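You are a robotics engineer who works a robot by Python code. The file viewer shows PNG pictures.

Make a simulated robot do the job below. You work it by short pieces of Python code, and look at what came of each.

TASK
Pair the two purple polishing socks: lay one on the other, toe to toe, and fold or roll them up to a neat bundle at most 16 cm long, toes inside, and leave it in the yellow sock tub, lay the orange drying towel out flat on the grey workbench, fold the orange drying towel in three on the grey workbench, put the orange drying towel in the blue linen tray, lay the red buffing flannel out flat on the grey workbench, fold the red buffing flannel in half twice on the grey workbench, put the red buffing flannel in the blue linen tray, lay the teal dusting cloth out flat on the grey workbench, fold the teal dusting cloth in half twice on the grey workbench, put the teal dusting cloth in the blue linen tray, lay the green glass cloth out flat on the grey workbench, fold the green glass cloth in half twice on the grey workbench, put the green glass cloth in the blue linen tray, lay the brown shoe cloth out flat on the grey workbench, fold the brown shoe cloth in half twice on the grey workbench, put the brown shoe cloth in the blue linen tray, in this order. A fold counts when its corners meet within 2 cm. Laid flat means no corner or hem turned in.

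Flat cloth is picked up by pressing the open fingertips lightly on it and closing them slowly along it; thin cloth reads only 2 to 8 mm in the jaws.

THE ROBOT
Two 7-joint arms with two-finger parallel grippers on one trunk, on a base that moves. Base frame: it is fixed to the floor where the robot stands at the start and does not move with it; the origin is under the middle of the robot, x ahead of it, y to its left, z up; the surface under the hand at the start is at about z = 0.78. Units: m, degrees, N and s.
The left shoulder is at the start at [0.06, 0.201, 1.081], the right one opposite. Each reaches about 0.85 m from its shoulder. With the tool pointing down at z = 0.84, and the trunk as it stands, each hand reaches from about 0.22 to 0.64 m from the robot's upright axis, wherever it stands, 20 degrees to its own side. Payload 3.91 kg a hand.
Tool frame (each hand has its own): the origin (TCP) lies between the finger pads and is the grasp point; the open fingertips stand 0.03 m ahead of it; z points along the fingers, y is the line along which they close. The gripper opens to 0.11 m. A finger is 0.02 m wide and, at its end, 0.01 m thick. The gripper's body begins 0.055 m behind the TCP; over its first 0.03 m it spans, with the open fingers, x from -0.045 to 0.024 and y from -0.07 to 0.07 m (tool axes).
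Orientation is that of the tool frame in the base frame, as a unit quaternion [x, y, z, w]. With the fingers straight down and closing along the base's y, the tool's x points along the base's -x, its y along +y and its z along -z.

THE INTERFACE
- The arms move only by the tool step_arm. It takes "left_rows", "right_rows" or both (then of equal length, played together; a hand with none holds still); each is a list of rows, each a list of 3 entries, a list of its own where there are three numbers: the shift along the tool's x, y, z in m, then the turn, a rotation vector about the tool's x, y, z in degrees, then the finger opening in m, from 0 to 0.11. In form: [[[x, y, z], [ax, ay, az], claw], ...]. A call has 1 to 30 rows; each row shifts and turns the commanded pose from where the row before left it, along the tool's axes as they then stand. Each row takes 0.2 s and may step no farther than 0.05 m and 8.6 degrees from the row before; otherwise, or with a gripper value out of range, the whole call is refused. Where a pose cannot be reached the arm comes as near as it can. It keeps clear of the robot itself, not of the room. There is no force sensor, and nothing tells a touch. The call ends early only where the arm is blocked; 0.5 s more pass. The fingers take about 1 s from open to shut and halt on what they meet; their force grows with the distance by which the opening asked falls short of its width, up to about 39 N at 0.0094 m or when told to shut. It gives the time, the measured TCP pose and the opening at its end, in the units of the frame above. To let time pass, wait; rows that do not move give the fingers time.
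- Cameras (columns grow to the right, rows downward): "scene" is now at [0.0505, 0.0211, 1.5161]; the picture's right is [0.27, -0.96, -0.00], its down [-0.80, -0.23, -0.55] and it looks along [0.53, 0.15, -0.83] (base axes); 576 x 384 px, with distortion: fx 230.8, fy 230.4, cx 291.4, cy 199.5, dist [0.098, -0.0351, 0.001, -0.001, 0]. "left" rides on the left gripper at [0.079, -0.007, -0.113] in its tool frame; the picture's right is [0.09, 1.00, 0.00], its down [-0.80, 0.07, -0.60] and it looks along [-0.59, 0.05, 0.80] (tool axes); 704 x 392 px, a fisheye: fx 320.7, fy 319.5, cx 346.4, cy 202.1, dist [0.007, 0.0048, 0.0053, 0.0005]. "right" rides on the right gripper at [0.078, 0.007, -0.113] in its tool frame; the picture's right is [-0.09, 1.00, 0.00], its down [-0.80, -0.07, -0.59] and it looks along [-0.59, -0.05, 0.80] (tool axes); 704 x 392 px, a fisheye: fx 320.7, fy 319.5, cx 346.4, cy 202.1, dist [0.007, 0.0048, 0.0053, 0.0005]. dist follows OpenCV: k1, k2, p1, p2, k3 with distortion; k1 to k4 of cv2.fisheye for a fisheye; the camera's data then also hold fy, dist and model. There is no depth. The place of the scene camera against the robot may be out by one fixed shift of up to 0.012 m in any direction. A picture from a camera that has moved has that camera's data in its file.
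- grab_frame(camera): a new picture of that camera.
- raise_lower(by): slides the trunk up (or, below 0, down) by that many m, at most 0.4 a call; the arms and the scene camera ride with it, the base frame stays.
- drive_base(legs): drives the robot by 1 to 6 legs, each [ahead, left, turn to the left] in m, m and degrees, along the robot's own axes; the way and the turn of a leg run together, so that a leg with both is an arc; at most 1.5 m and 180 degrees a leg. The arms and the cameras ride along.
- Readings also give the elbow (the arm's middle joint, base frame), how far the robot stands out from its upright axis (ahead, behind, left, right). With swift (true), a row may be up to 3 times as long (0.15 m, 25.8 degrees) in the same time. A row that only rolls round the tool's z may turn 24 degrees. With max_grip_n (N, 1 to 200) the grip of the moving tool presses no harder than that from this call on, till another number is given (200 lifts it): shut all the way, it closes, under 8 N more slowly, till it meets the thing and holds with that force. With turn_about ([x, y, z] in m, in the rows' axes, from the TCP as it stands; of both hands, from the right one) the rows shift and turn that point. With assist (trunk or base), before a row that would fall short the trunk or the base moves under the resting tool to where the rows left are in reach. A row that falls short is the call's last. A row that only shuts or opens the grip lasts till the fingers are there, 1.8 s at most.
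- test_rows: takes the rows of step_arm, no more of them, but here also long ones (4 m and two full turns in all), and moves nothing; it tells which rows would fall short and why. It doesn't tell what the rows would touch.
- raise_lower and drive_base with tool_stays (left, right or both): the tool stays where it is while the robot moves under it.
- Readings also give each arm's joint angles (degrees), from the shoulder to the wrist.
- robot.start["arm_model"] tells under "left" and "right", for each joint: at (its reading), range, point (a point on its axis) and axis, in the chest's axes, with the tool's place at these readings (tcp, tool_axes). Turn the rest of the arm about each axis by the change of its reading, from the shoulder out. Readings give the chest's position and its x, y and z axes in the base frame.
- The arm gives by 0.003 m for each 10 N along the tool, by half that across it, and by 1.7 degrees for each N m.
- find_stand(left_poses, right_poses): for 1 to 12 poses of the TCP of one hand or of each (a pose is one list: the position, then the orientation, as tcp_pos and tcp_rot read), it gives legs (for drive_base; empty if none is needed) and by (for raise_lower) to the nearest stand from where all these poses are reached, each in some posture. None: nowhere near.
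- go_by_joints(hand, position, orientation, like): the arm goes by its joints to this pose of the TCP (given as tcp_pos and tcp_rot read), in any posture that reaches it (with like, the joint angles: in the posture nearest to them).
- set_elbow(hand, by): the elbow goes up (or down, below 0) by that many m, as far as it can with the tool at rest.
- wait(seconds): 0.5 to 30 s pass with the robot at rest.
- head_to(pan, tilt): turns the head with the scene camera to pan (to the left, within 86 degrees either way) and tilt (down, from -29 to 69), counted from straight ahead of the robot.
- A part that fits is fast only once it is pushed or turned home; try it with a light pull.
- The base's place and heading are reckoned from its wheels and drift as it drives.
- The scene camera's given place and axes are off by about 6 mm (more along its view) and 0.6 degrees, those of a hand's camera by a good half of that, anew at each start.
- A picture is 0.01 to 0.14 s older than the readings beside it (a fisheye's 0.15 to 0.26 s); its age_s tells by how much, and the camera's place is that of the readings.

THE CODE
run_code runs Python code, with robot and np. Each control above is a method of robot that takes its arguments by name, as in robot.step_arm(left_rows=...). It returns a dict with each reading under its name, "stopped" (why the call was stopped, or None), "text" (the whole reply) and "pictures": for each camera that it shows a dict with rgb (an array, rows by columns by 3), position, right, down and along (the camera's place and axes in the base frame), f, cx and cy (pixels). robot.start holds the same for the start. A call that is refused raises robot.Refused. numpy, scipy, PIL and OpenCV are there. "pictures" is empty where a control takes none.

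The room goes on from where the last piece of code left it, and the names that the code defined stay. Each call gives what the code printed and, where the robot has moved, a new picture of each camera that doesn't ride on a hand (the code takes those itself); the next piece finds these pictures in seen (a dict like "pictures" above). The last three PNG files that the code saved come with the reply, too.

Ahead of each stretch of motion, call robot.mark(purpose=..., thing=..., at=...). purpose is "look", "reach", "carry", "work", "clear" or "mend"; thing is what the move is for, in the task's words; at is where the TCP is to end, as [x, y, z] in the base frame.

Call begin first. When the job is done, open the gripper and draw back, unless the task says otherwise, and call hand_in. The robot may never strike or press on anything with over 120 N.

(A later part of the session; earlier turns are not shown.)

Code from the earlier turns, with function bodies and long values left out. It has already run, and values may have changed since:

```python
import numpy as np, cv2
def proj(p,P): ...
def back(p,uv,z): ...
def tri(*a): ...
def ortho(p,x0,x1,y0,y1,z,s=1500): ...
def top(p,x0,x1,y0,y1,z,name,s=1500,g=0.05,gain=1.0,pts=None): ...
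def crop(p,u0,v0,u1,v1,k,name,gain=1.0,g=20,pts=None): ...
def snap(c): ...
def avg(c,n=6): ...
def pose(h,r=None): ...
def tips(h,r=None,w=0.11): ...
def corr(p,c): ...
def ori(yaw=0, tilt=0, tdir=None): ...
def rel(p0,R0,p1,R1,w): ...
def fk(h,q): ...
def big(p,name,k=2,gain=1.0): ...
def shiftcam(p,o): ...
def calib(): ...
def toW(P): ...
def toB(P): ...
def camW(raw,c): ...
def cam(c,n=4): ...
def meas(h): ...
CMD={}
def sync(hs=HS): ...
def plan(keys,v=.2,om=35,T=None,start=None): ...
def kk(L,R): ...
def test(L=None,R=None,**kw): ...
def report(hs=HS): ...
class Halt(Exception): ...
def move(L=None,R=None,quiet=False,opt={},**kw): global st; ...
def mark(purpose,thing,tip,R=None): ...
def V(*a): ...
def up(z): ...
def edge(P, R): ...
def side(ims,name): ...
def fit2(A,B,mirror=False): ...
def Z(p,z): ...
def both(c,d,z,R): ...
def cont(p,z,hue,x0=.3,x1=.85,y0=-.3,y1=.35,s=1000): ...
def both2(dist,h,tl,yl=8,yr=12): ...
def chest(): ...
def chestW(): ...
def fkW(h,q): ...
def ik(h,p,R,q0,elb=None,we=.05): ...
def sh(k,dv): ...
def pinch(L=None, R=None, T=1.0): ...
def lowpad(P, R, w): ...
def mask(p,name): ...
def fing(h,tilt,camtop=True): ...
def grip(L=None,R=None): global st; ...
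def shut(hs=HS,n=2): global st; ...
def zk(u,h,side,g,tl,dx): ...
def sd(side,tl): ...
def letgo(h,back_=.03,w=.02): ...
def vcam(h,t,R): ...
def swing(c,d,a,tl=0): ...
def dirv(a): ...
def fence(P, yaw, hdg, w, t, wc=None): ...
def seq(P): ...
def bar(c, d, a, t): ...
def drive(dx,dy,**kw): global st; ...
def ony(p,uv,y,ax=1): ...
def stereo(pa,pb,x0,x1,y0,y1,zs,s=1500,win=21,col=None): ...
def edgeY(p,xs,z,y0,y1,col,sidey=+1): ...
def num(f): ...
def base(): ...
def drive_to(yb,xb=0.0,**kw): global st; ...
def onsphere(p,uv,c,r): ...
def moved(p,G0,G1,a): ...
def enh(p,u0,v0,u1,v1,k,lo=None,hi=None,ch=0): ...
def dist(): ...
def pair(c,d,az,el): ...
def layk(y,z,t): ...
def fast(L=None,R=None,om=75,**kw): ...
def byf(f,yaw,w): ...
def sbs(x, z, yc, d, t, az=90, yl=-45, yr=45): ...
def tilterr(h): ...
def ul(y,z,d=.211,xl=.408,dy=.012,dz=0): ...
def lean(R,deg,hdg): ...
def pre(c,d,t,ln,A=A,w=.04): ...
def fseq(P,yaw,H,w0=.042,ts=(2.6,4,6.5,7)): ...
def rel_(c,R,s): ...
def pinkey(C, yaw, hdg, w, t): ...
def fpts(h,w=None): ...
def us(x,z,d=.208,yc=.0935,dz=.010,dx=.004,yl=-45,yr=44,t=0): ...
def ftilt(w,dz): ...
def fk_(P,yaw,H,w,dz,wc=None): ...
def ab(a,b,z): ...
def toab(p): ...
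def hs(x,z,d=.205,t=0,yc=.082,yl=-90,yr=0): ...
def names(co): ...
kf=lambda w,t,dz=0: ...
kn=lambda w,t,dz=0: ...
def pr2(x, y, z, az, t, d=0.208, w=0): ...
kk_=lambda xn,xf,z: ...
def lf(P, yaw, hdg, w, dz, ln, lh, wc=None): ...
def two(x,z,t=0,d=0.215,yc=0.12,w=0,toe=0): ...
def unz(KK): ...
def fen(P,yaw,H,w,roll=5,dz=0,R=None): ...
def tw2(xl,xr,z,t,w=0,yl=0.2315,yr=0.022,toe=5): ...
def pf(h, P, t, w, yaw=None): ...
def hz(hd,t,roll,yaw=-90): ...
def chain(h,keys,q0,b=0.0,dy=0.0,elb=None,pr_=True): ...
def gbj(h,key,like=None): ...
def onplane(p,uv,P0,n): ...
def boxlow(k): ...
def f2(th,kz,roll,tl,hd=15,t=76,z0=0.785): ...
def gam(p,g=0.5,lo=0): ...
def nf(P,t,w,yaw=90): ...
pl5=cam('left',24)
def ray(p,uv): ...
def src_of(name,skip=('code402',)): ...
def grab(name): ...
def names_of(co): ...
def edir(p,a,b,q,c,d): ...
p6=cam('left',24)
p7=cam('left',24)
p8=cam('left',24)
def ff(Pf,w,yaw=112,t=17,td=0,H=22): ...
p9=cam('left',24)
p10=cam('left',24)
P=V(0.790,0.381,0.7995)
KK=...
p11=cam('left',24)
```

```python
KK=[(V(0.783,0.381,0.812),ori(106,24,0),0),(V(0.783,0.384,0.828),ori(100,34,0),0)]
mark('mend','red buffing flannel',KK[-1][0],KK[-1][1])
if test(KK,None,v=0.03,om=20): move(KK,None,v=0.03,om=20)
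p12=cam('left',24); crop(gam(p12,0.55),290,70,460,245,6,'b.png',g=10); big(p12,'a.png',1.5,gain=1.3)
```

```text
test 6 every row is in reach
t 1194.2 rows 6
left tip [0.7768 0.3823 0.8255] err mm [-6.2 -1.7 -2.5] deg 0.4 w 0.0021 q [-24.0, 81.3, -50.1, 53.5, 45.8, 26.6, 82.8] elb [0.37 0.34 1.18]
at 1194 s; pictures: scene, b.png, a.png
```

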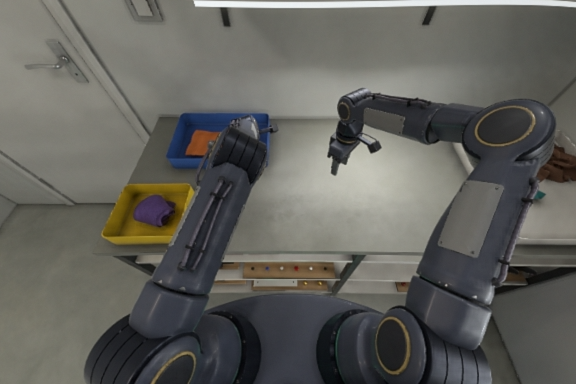

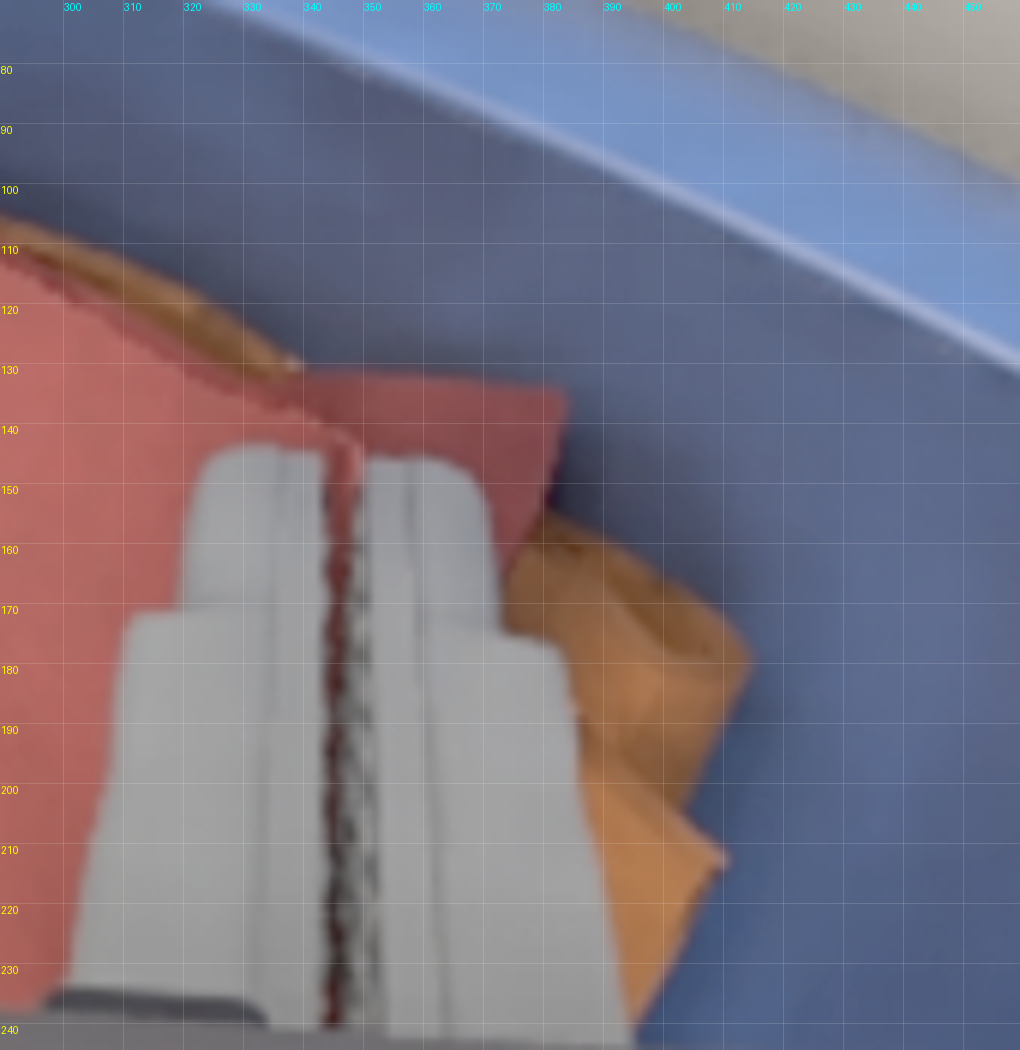

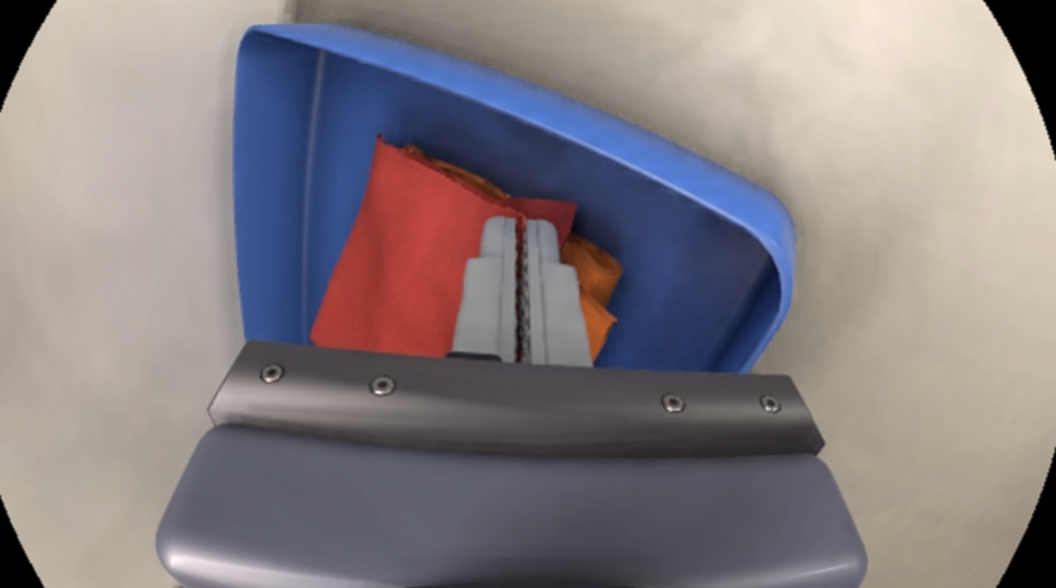

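```python
print('TR',tri((p9,(356,119.5)),(p12,(384,135))))
KK=[(V(0.787,0.381,0.812),ori(95,30,0),0),(V(0.788,0.381,0.8005),ori(95,30,0),0)]
mark('mend','red buffing flannel',KK[-1][0],KK[-1][1])
if test(KK,None,v=0.03,om=20): move(KK,None,v=0.03,om=20)
p13=cam('left',24); crop(gam(p13,0.55),290,70,460,245,6,'b.png',g=10)
```

```text
TR (array([0.7739, 0.3684, 0.7955]), [0.0018, 0.0018])
test 6 every row is in reach
t 1195.9 rows 6
left tip [0.7833 0.378  0.799 ] err mm [-4.7 -3.  -1.5] deg 0.4 w 0.0021 q [-20.4, 86.2, -51.5, 44.0, 42.9, 33.5, 83.7] elb [0.38 0.35 1.14]
at 1196 s; pictures: scene, b.png
```

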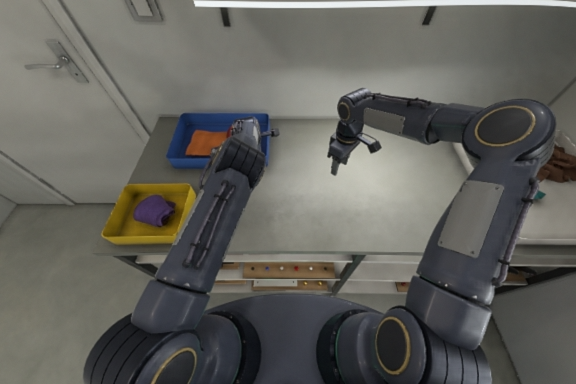

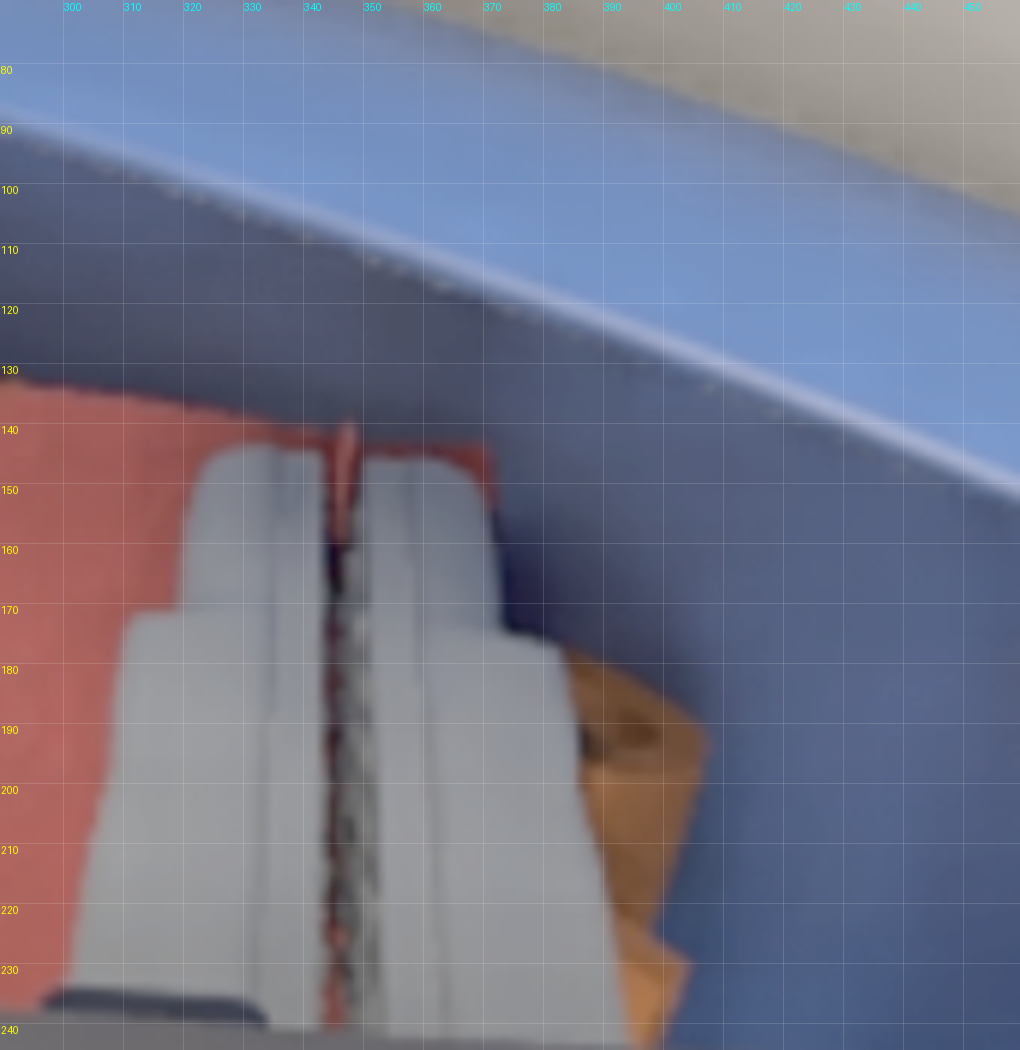

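```python
sync(['left']); P0,R0,_=CMD['left']; CMD['left']=(P0,R0,0.0)
KK=[(P0+V(0.001,0.008,0.0),R0,0),(P0+V(0.001,0.021,0.003),R0,0)]
mark('mend','red buffing flannel',KK[-1][0],KK[-1][1])
move(KK,None,v=0.02)
p14=cam('left',24); crop(gam(p14,0.55),290,70,460,245,6,'b.png',g=10)
```

```text
t 1197.6 rows 7
left tip [0.7844 0.3993 0.8021] err mm [0.1 0.4 0.1] deg 0.0 w 0.0021 q [-18.5, 84.7, -50.3, 44.7, 42.9, 33.2, 80.8] elb [0.39 0.36 1.15]
at 1198 s; pictures: scene, b.png
```

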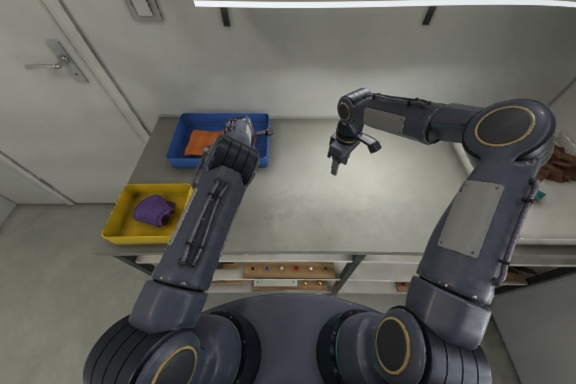

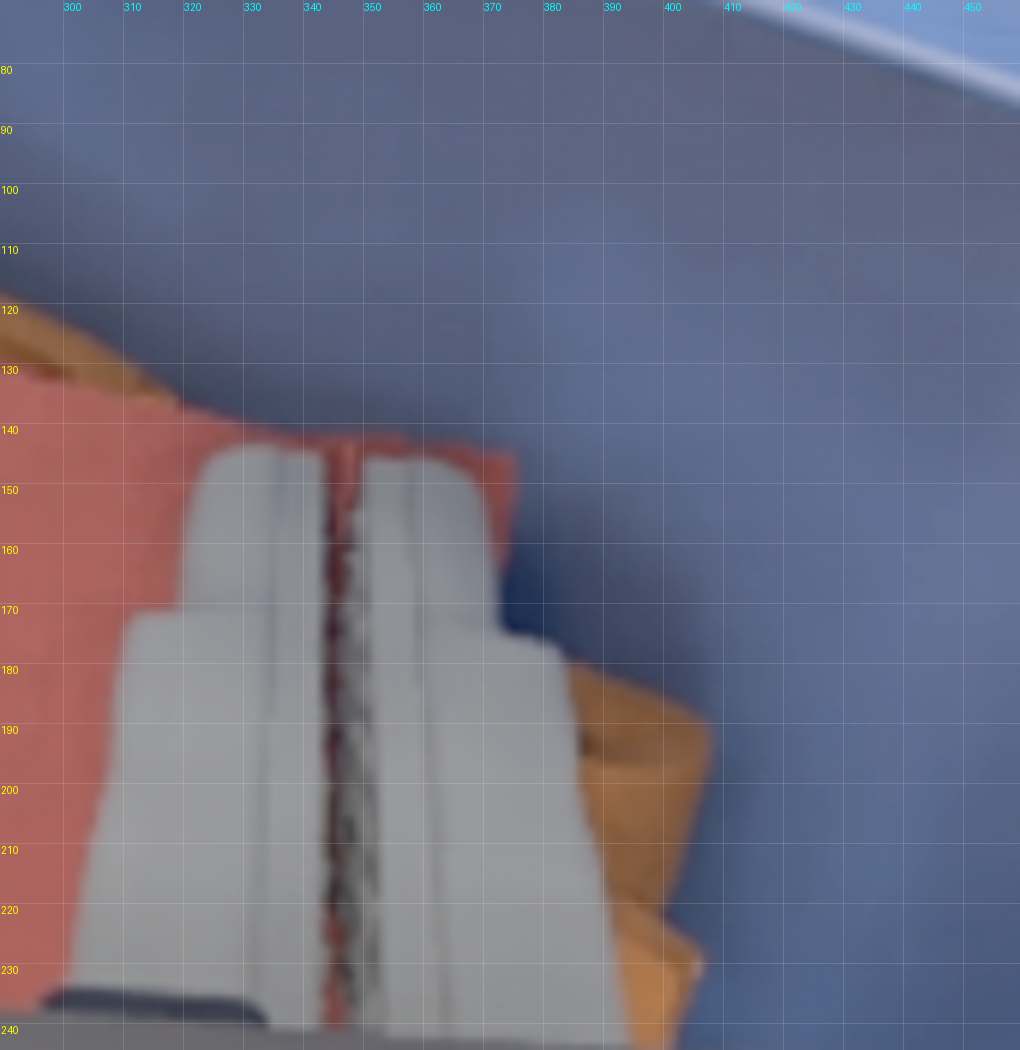

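```python
a=top(gam(p13,0.6),0.71,0.93,0.33,0.53,0.80,None,s=2800,g=0.02); b=top(gam(p14,0.6),0.71,0.93,0.33,0.53,0.80,None,s=2800,g=0.02)
side([a,b],'a.png')
ps=cam('scene',16); crop(ps,170,105,280,170,10,'c.png',gain=1.5,g=10)
big(p14,'b.png',1.5,gain=1.3)
```

```text
at 1198 s; pictures: a.png, c.png, b.png
```

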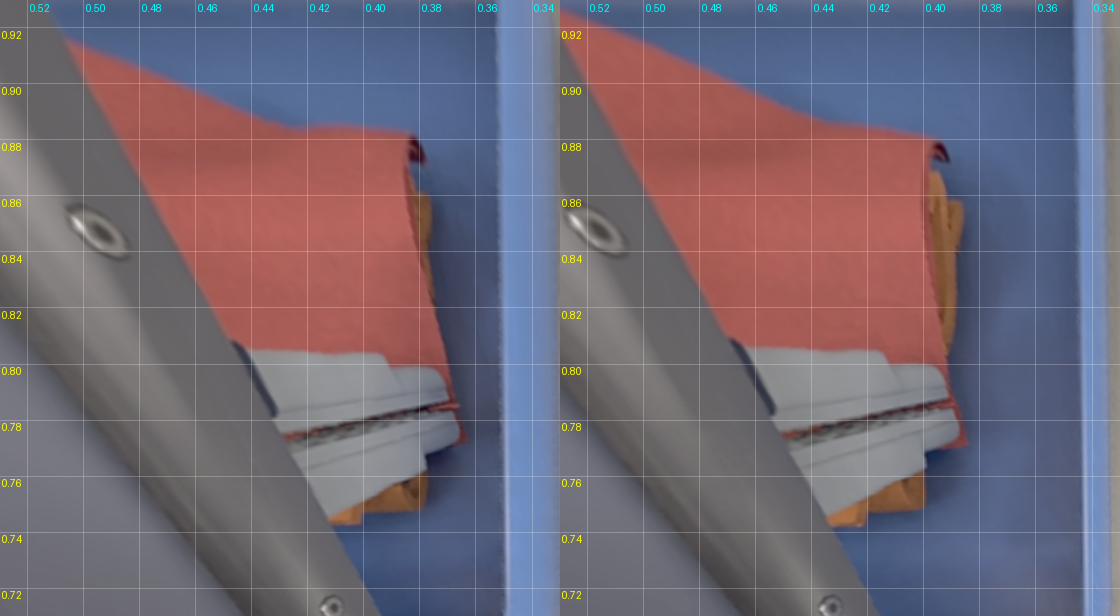

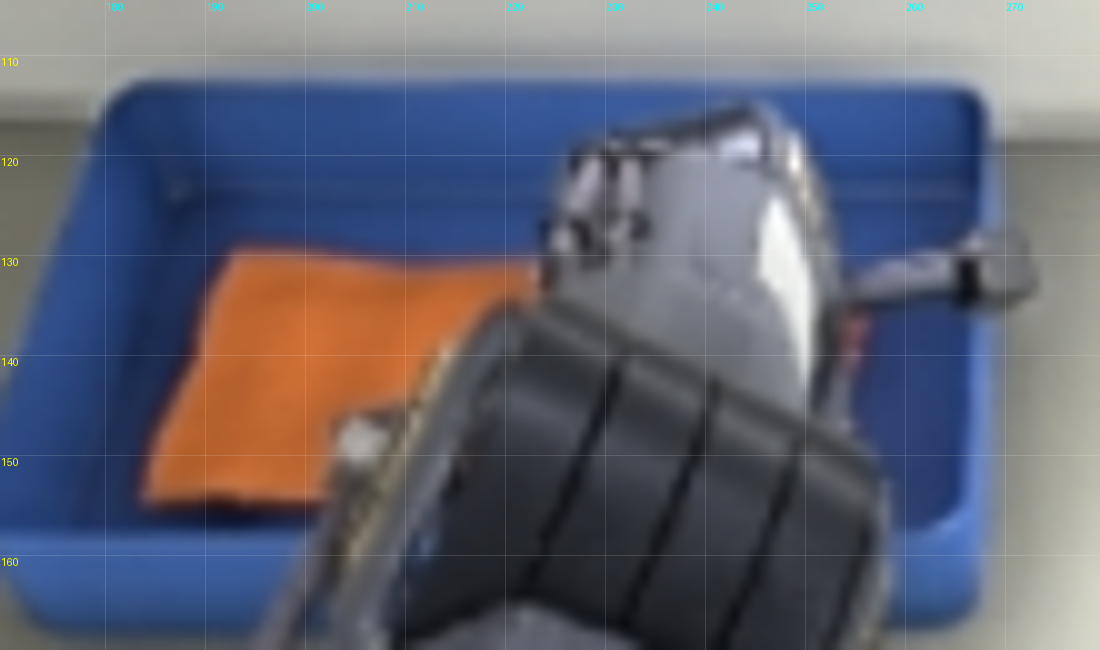

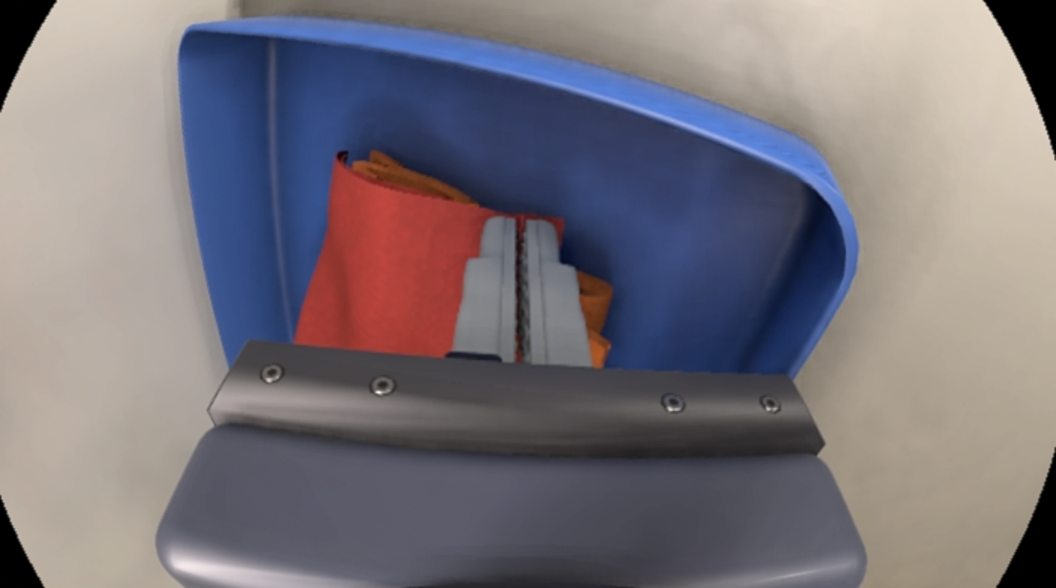

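```python
A=dict(yaw=92,t=25,H=2)
P=V(0.786,0.394,0.807)
K1=[(V(0.785,0.398,0.808),ori(94,28,0),0),ff(P,0,**A)]
K2_=[ff(P,0.012,**A),ff(P,0.03,**A),ff(P+V(0,0,-0.0035),0.03,**A)]
mark('mend','red buffing flannel',K2_[-1][0],K2_[-1][1])
if test(K1+K2_,None,v=0.03,om=20):
    move(K1,None,v=0.03,om=20,quiet=True); move(K2_,None,T=[0.5,0.5,0.4])
p15=cam('left',24); crop(gam(p15,0.55),290,90,430,245,6,'b.png',g=10)
```

```text
test 7 every row is in reach
t 1201.2 rows 9
left tip [0.7722 0.3937 0.7964] err mm [-0.2  0.2 -0.8] deg 0.4 w 0.0301 q [-18.3, 86.0, -52.0, 40.8, 39.9, 40.9, 82.4] elb [0.39 0.36 1.14]
at 1201 s; pictures: scene, b.png
```

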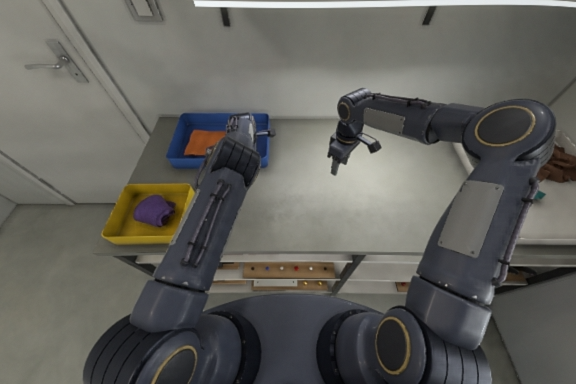

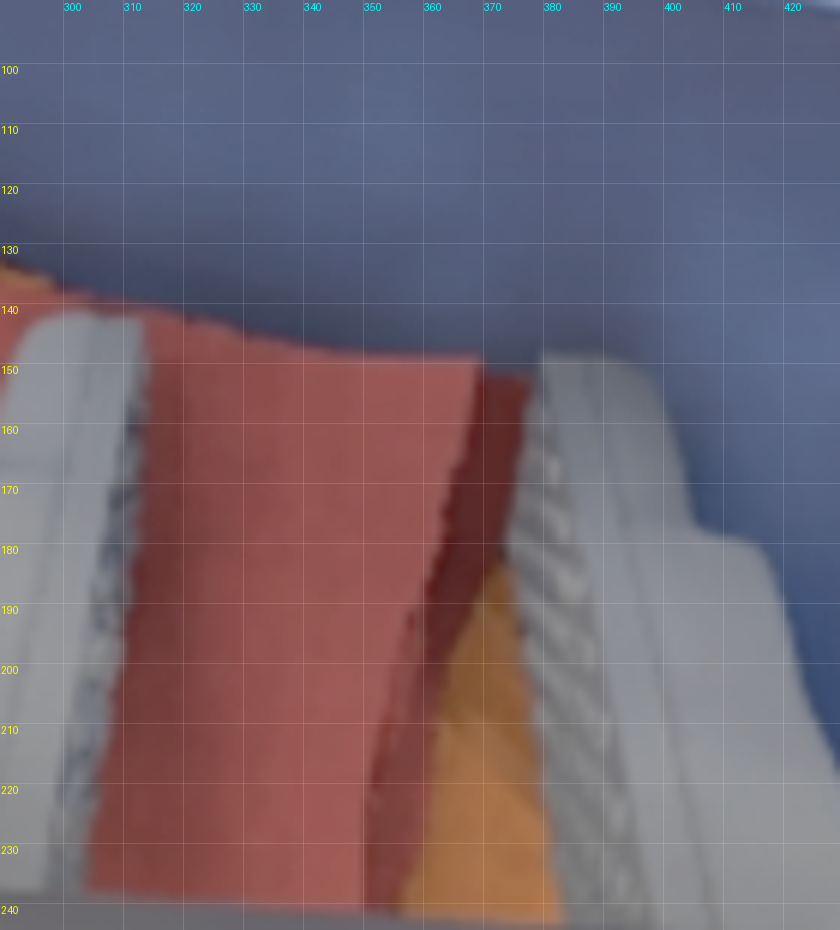

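```python
A=dict(yaw=92,t=18,H=2)
P=V(0.786,0.394,0.8035)
KK=[ff(P+V(0,0,0.004),0.03,yaw=92,t=20,H=2),ff(P+V(0,0,0.005),0.039,**A),ff(P+V(0,0,0.004),0.039,**A),ff(P+V(0,0,-0.0015),0.039,**A)]
mark('mend','red buffing flannel',KK[-1][0],KK[-1][1])
if test(KK,None,T=[0.4,0.4,0.4,0.4]): move(KK,None,T=[0.4,0.4,0.4,0.4])
p16=cam('left',24); crop(gam(p16,0.55),290,90,430,245,6,'b.png',g=10)
```

```text
test 10 every row is in reach
t 1203.5 rows 10
left tip [0.7672 0.3943 0.7957] err mm [-0.3  1.  -0.3] deg 0.4 w 0.0385 q [-14.7, 88.7, -53.9, 29.7, 37.3, 53.4, 87.5] elb [0.39 0.37 1.12]
at 1204 s; pictures: scene, b.png
```

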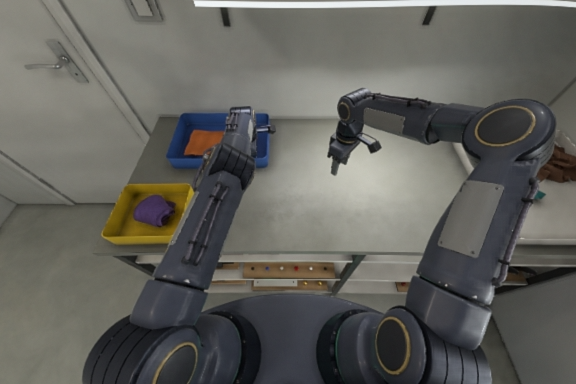

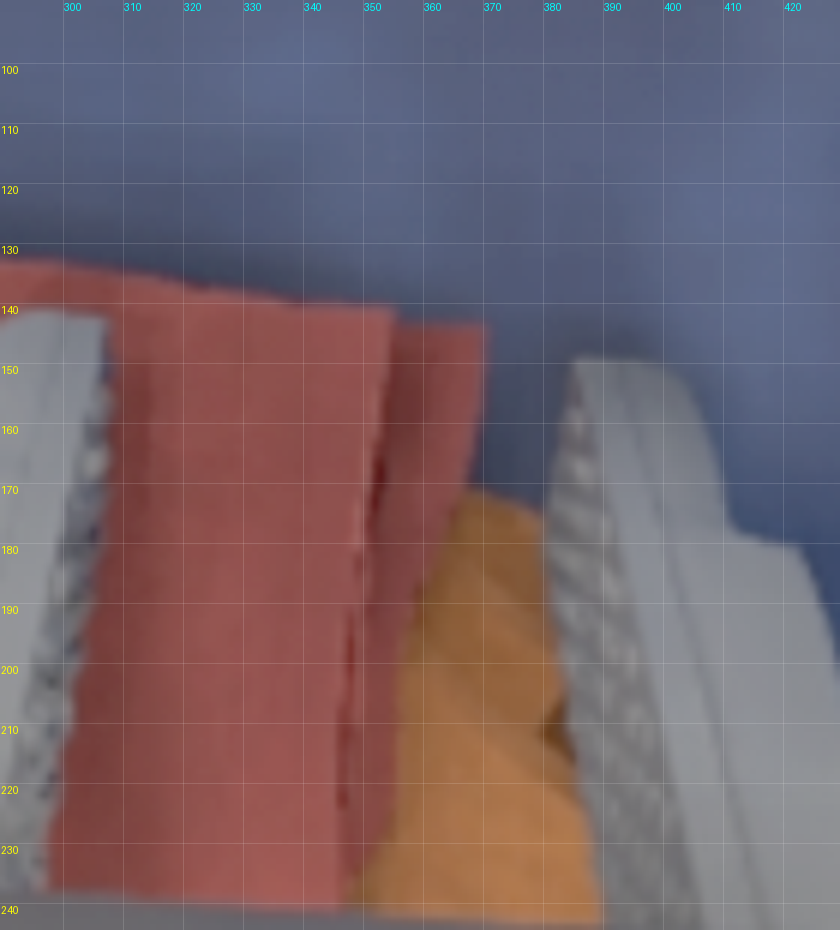

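```python
def fq(xf,y,zn,w,t,yaw=92):
    R=ori(yaw,t,0); yv=R.as_matrix()[:,1]; yv=yv if yv[0]>0 else -yv
    return (V(xf,y,zn+yv[2]*w)-yv*w/2,R,w)
KK=[fq(0.786,0.392,0.7900,0.030,19,97),fq(0.785,0.391,0.7905,0.020,21,97),fq(0.783,0.391,0.7915,0.011,23,96),fq(0.781,0.391,0.793,0.005,24,96),fq(0.780,0.391,0.794,0.0,24,96)]
mark('mend','red buffing flannel',KK[-1][0],KK[-1][1])
if test(KK,None,T=[0.5]*5):
    move(KK[:2],None,T=[0.5,0.5])
    pa=cam('left',12)
    move(KK[2:],None,T=[0.5,0.5,0.6])
p17=cam('left',24); side([crop(gam(q,0.55),300,110,410,245,5,None,g=10) for q in (pa,p17)],'b.png')
```

```text
test 14 every row is in reach
t 1205.1 rows 7
left tip [0.7758 0.391  0.7937] err mm [ 0.   1.2 -0.4] deg 0.3 w 0.0191 q [-14.9, 89.1, -54.0, 30.1, 38.1, 50.3, 92.1] elb [0.39 0.37 1.12]
t 1208.6 rows 10
left tip [0.7791 0.3904 0.7944] err mm [-0.9 -0.6  0.4] deg 0.1 w 0.0025 q [-16.4, 87.9, -52.8, 35.2, 39.0, 44.1, 89.0] elb [0.39 0.37 1.13]
at 1209 s; pictures: scene, b.png
```

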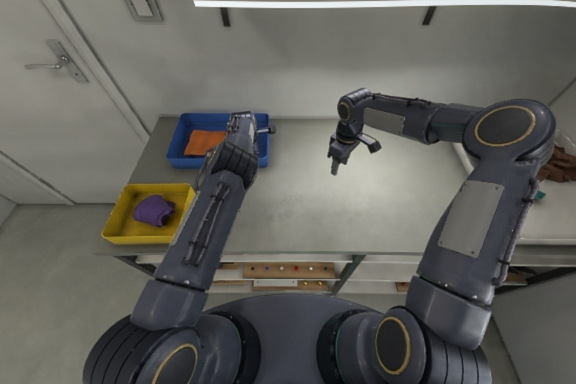

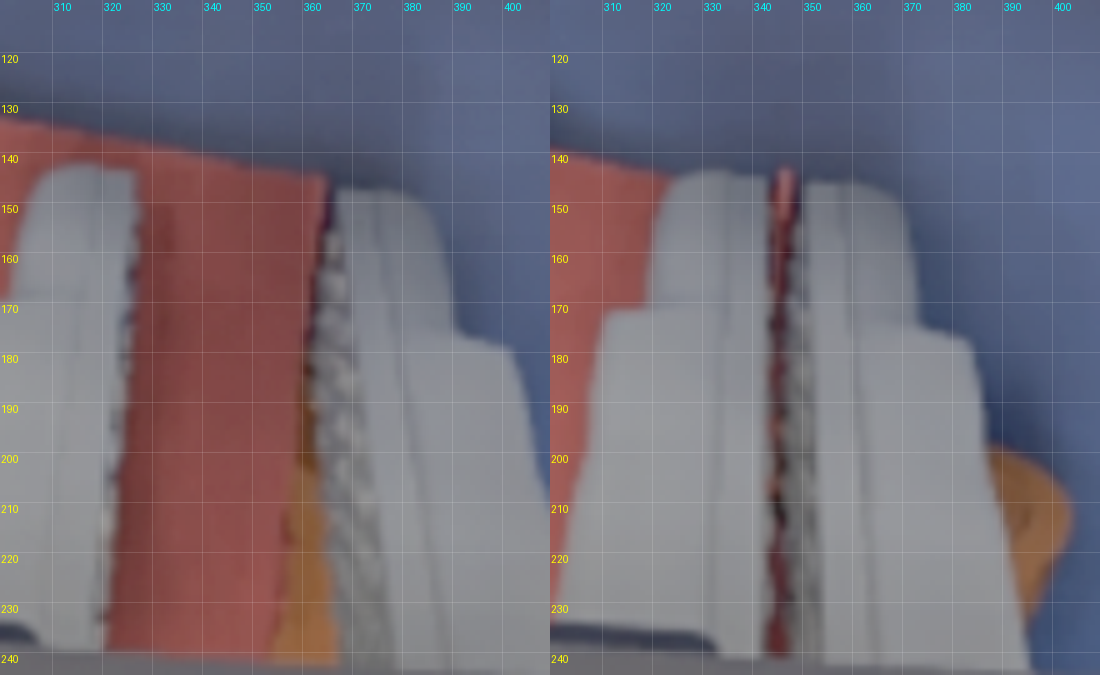

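```python
KK=[(V(0.779,0.391,0.808),ori(95,28,0),0),(V(0.781,0.393,0.828),ori(92,40,0),0)]
mark('mend','red buffing flannel',KK[-1][0],KK[-1][1])
if test(KK,None,v=0.03,om=20): move(KK,None,v=0.03,om=20)
p18=cam('left',24); crop(gam(p18,0.55),290,70,460,245,6,'b.png',g=10); big(p18,'a.png',1.5,gain=1.3)
```

```text
test 7 every row is in reach
t 1210.4 rows 7
left tip [0.7796 0.392  0.8267] err mm [-1.4 -1.  -1.3] deg 0.3 w 0.0025 q [-21.9, 77.4, -42.5, 59.0, 45.2, 15.9, 67.8] elb [0.38 0.36 1.19]
at 1210 s; pictures: scene, b.png, a.png
```

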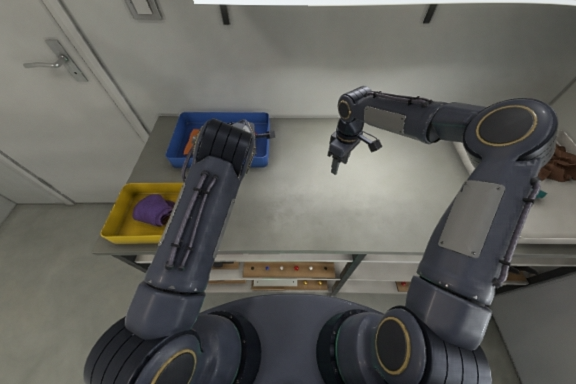

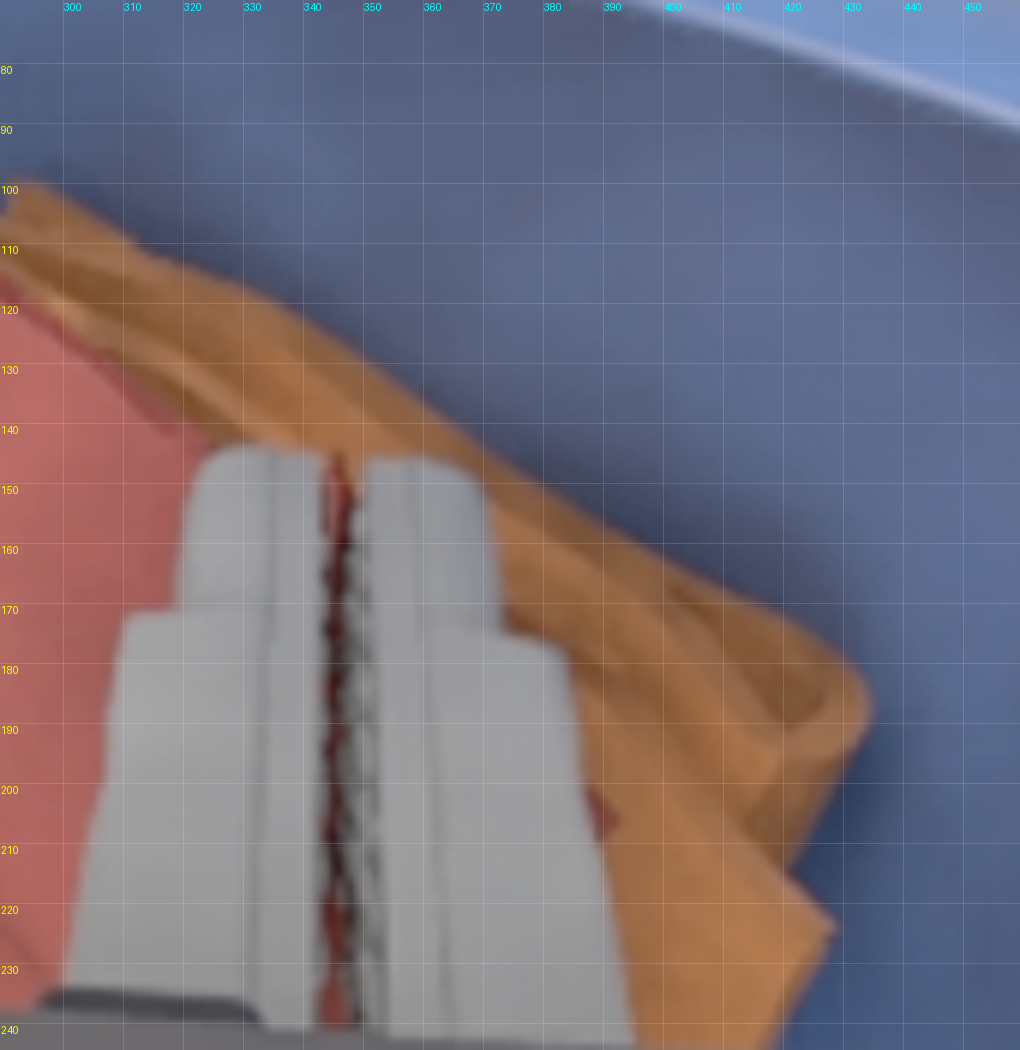

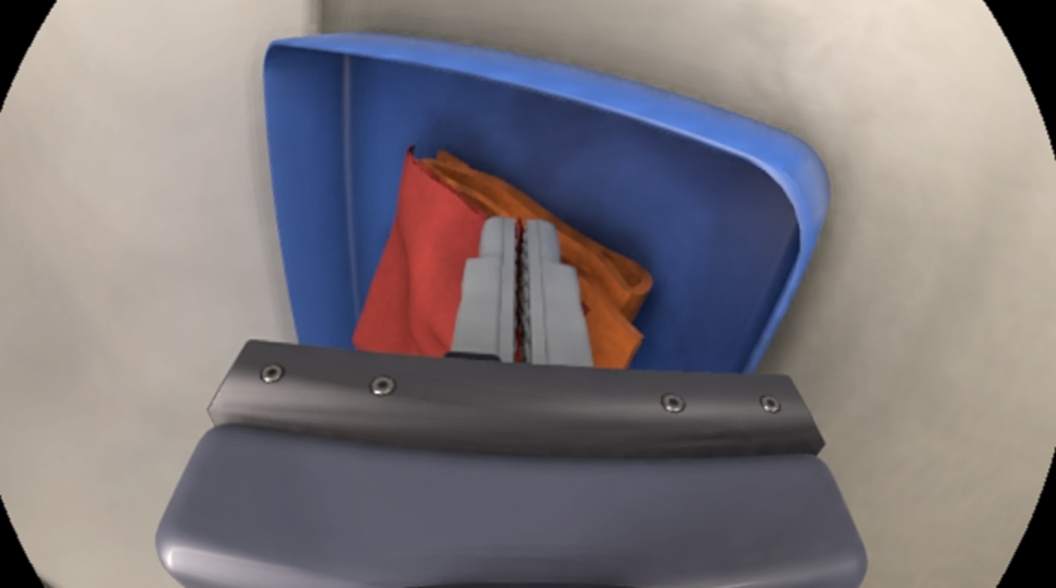

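```python
print([back(p18,(393,206),z).round(4) for z in (0.803,0.808,0.813)])
KK=[(V(0.784,0.412,0.836),ori(92,40,0),0),(V(0.786,0.436,0.832),ori(92,40,0),0)]
mark('mend','red buffing flannel',KK[-1][0],KK[-1][1])
if test(KK,None,v=0.03,om=20): move(KK,None,v=0.03,om=20)
p19=cam('left',24); crop(gam(p19,0.55),290,70,460,245,6,'b.png',g=10); big(p19,'a.png',1.5,gain=1.3)
```

```text
[array([0.7603, 0.4228, 0.803 ]), array([0.758 , 0.4189, 0.808 ]), array([0.7558, 0.4151, 0.813 ])]
test 9 every row is in reach
t 1212.5 rows 9
left tip [0.7869 0.4367 0.8324] err mm [0.9 0.7 0.4] deg 0.3 w 0.0025 q [-16.3, 74.5, -39.0, 58.3, 44.5, 16.1, 62.3] elb [0.38 0.39 1.19]
at 1213 s; pictures: scene, b.png, a.png
```

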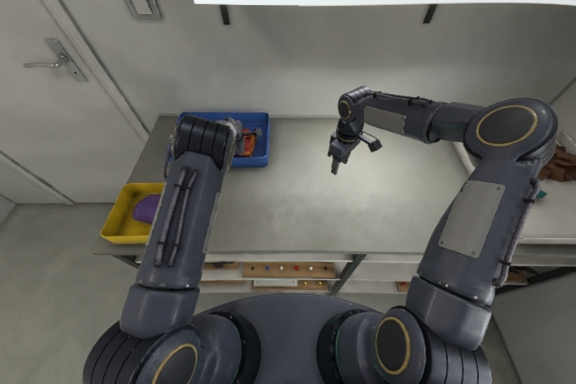

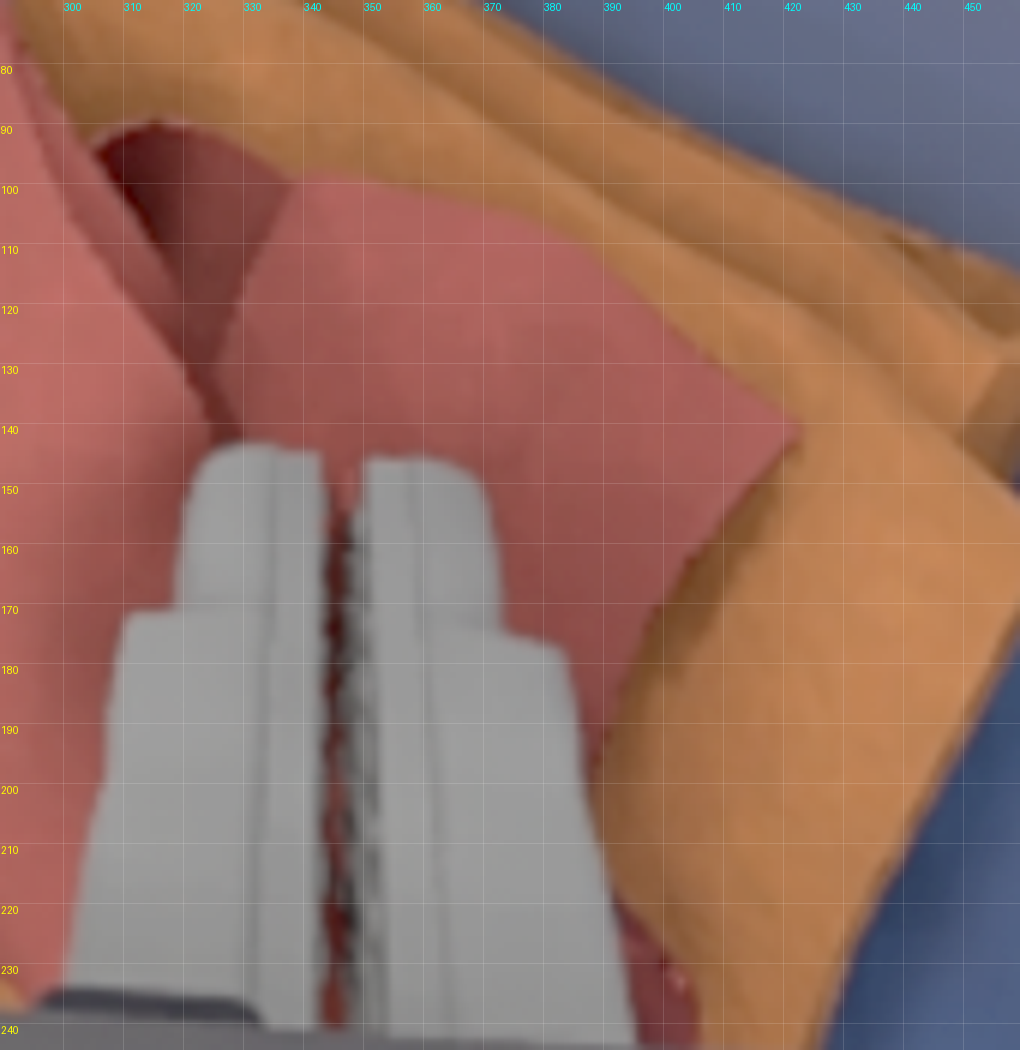

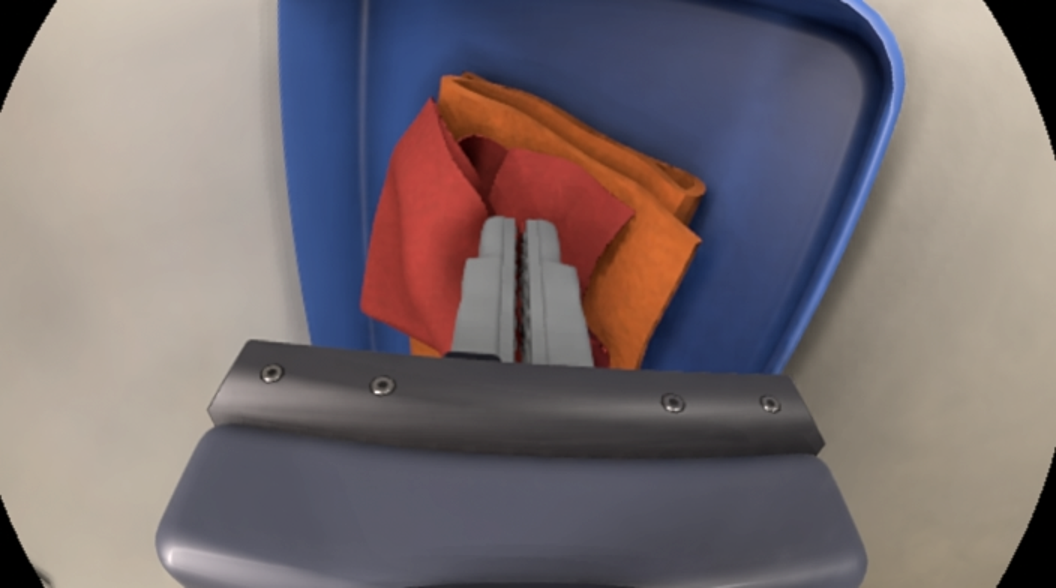

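```python
top(gam(p19,0.6),0.73,0.93,0.37,0.55,0.803,'a.png',s=5000,g=0.02)
print(tri((p18,(393,206)),(p19,(423,141))))
crop(gam(p19,0.5),270,50,400,160,8,'b.png',g=10)
```

```text
(array([0.7571, 0.4176, 0.8096]), [0.0002, 0.0002])
at 1213 s; pictures: a.png, b.png
```

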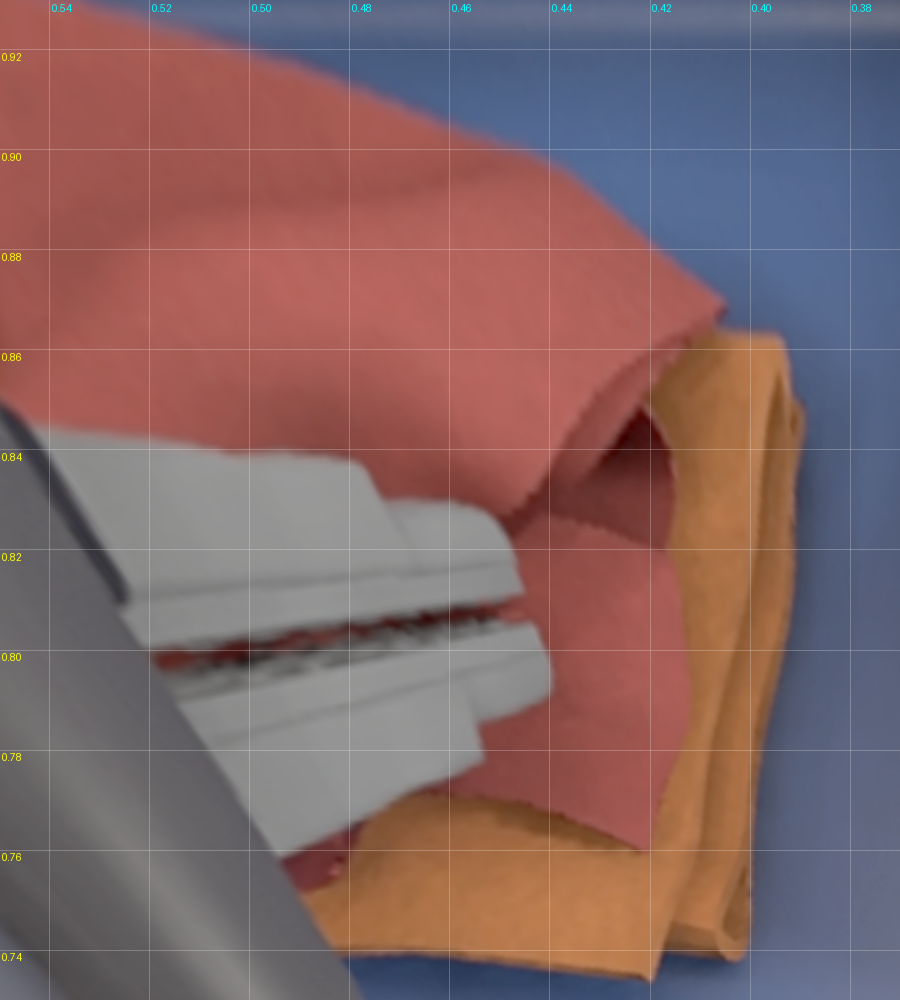

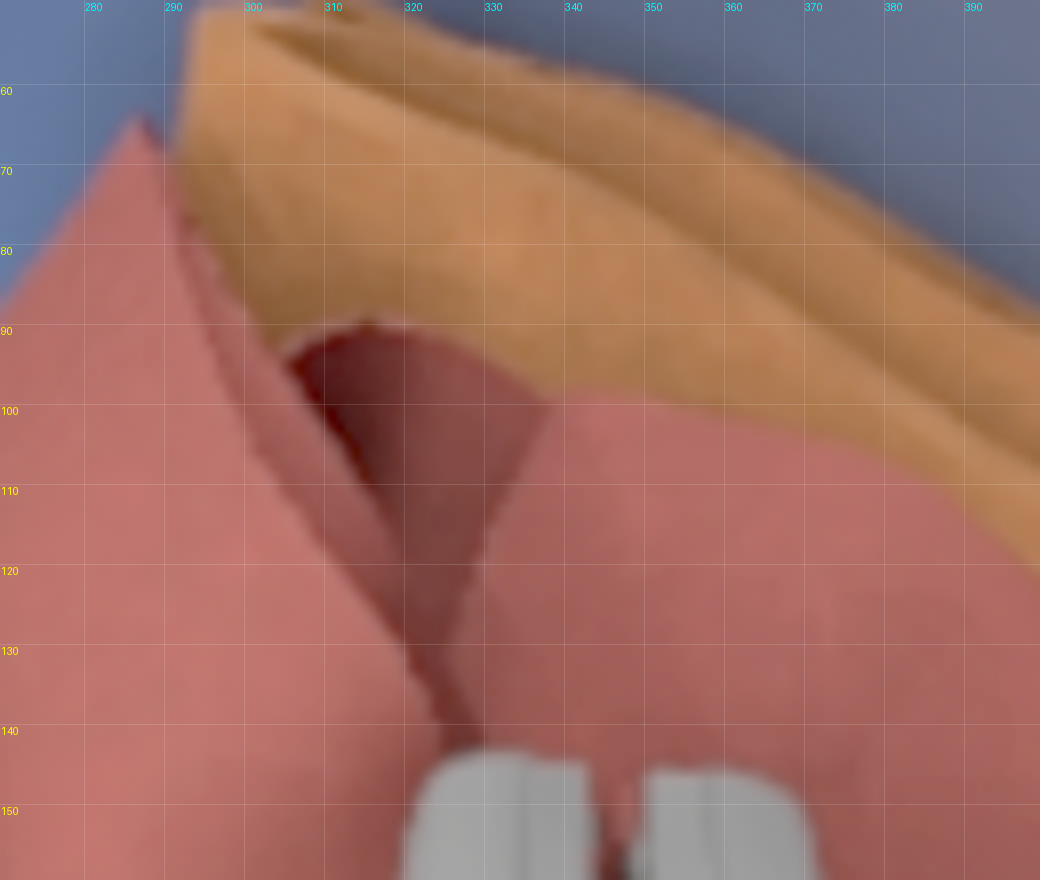

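```python
K1=[(V(0.783,0.426,0.82),ori(92,32,0),0),(V(0.781,0.4215,0.8125),ori(92,26,0),0)]
K2_=[nf(V(0.773,0.4215,0.8135),26,0.010,92),nf(V(0.762,0.4215,0.817),26,0.022,92),nf(V(0.747,0.4215,0.824),26,0.038,92)]
K3=[nf(V(0.742,0.425,0.85),34,0.05,85),(V(0.765,0.415,0.868),ori(55,42,0),0.065)]
mark('mend','red buffing flannel',K1[-1][0],K1[-1][1])
if test(K1+K2_+K3,None,v=0.04,om=25):
    move(K1,None,v=0.03,om=20)
    pa=cam('left',12)
    mark('clear','red buffing flannel',K3[-1][0],K3[-1][1])
    move(K2_,None,T=[0.6,0.5,0.5]); pb=cam('left',12)
    move(K3,None,v=0.07)
p20=cam('left',24); side([crop(gam(q,0.55),300,100,420,245,4.5,None,g=10) for q in (pa,pb)],'a.png')
uv=np.array(proj(p20,V(0.76,0.42,0.81))).ravel()
crop(gam(p20,0.55),int(uv[0])-50,max(0,int(uv[1])-40),int(uv[0])+50,int(uv[1])+60,9,'b.png',g=10); big(p20,'c.png',1.5,gain=1.3)
```

```text
test 19 every row is in reach
t 1214.1 rows 6
left tip [0.7792 0.4219 0.8111] err mm [-1.8  0.4 -1.4] deg 0.3 w 0.0025 q [-16.1, 83.1, -50.8, 41.0, 39.1, 41.1, 79.4] elb [0.39 0.38 1.15]
t 1216.6 rows 10
left tip [0.7635 0.4233 0.8312] err mm [-0.5  1.2 -1.2] deg 0.4 w 0.0379 q [-19.3, 78.4, -49.9, 49.2, 39.2, 38.9, 76.6] elb [0.38 0.37 1.18]
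t 1218.8 rows 8
left tip [0.7637 0.416  0.8678] err mm [-1.3  1.  -0.2] deg 0.4 w 0.0646 q [-19.5, 66.5, -33.1, 68.5, 29.5, 9.5, 35.2] elb [0.36 0.4  1.24]
at 1219 s; pictures: scene, a.png, b.png, c.png
```

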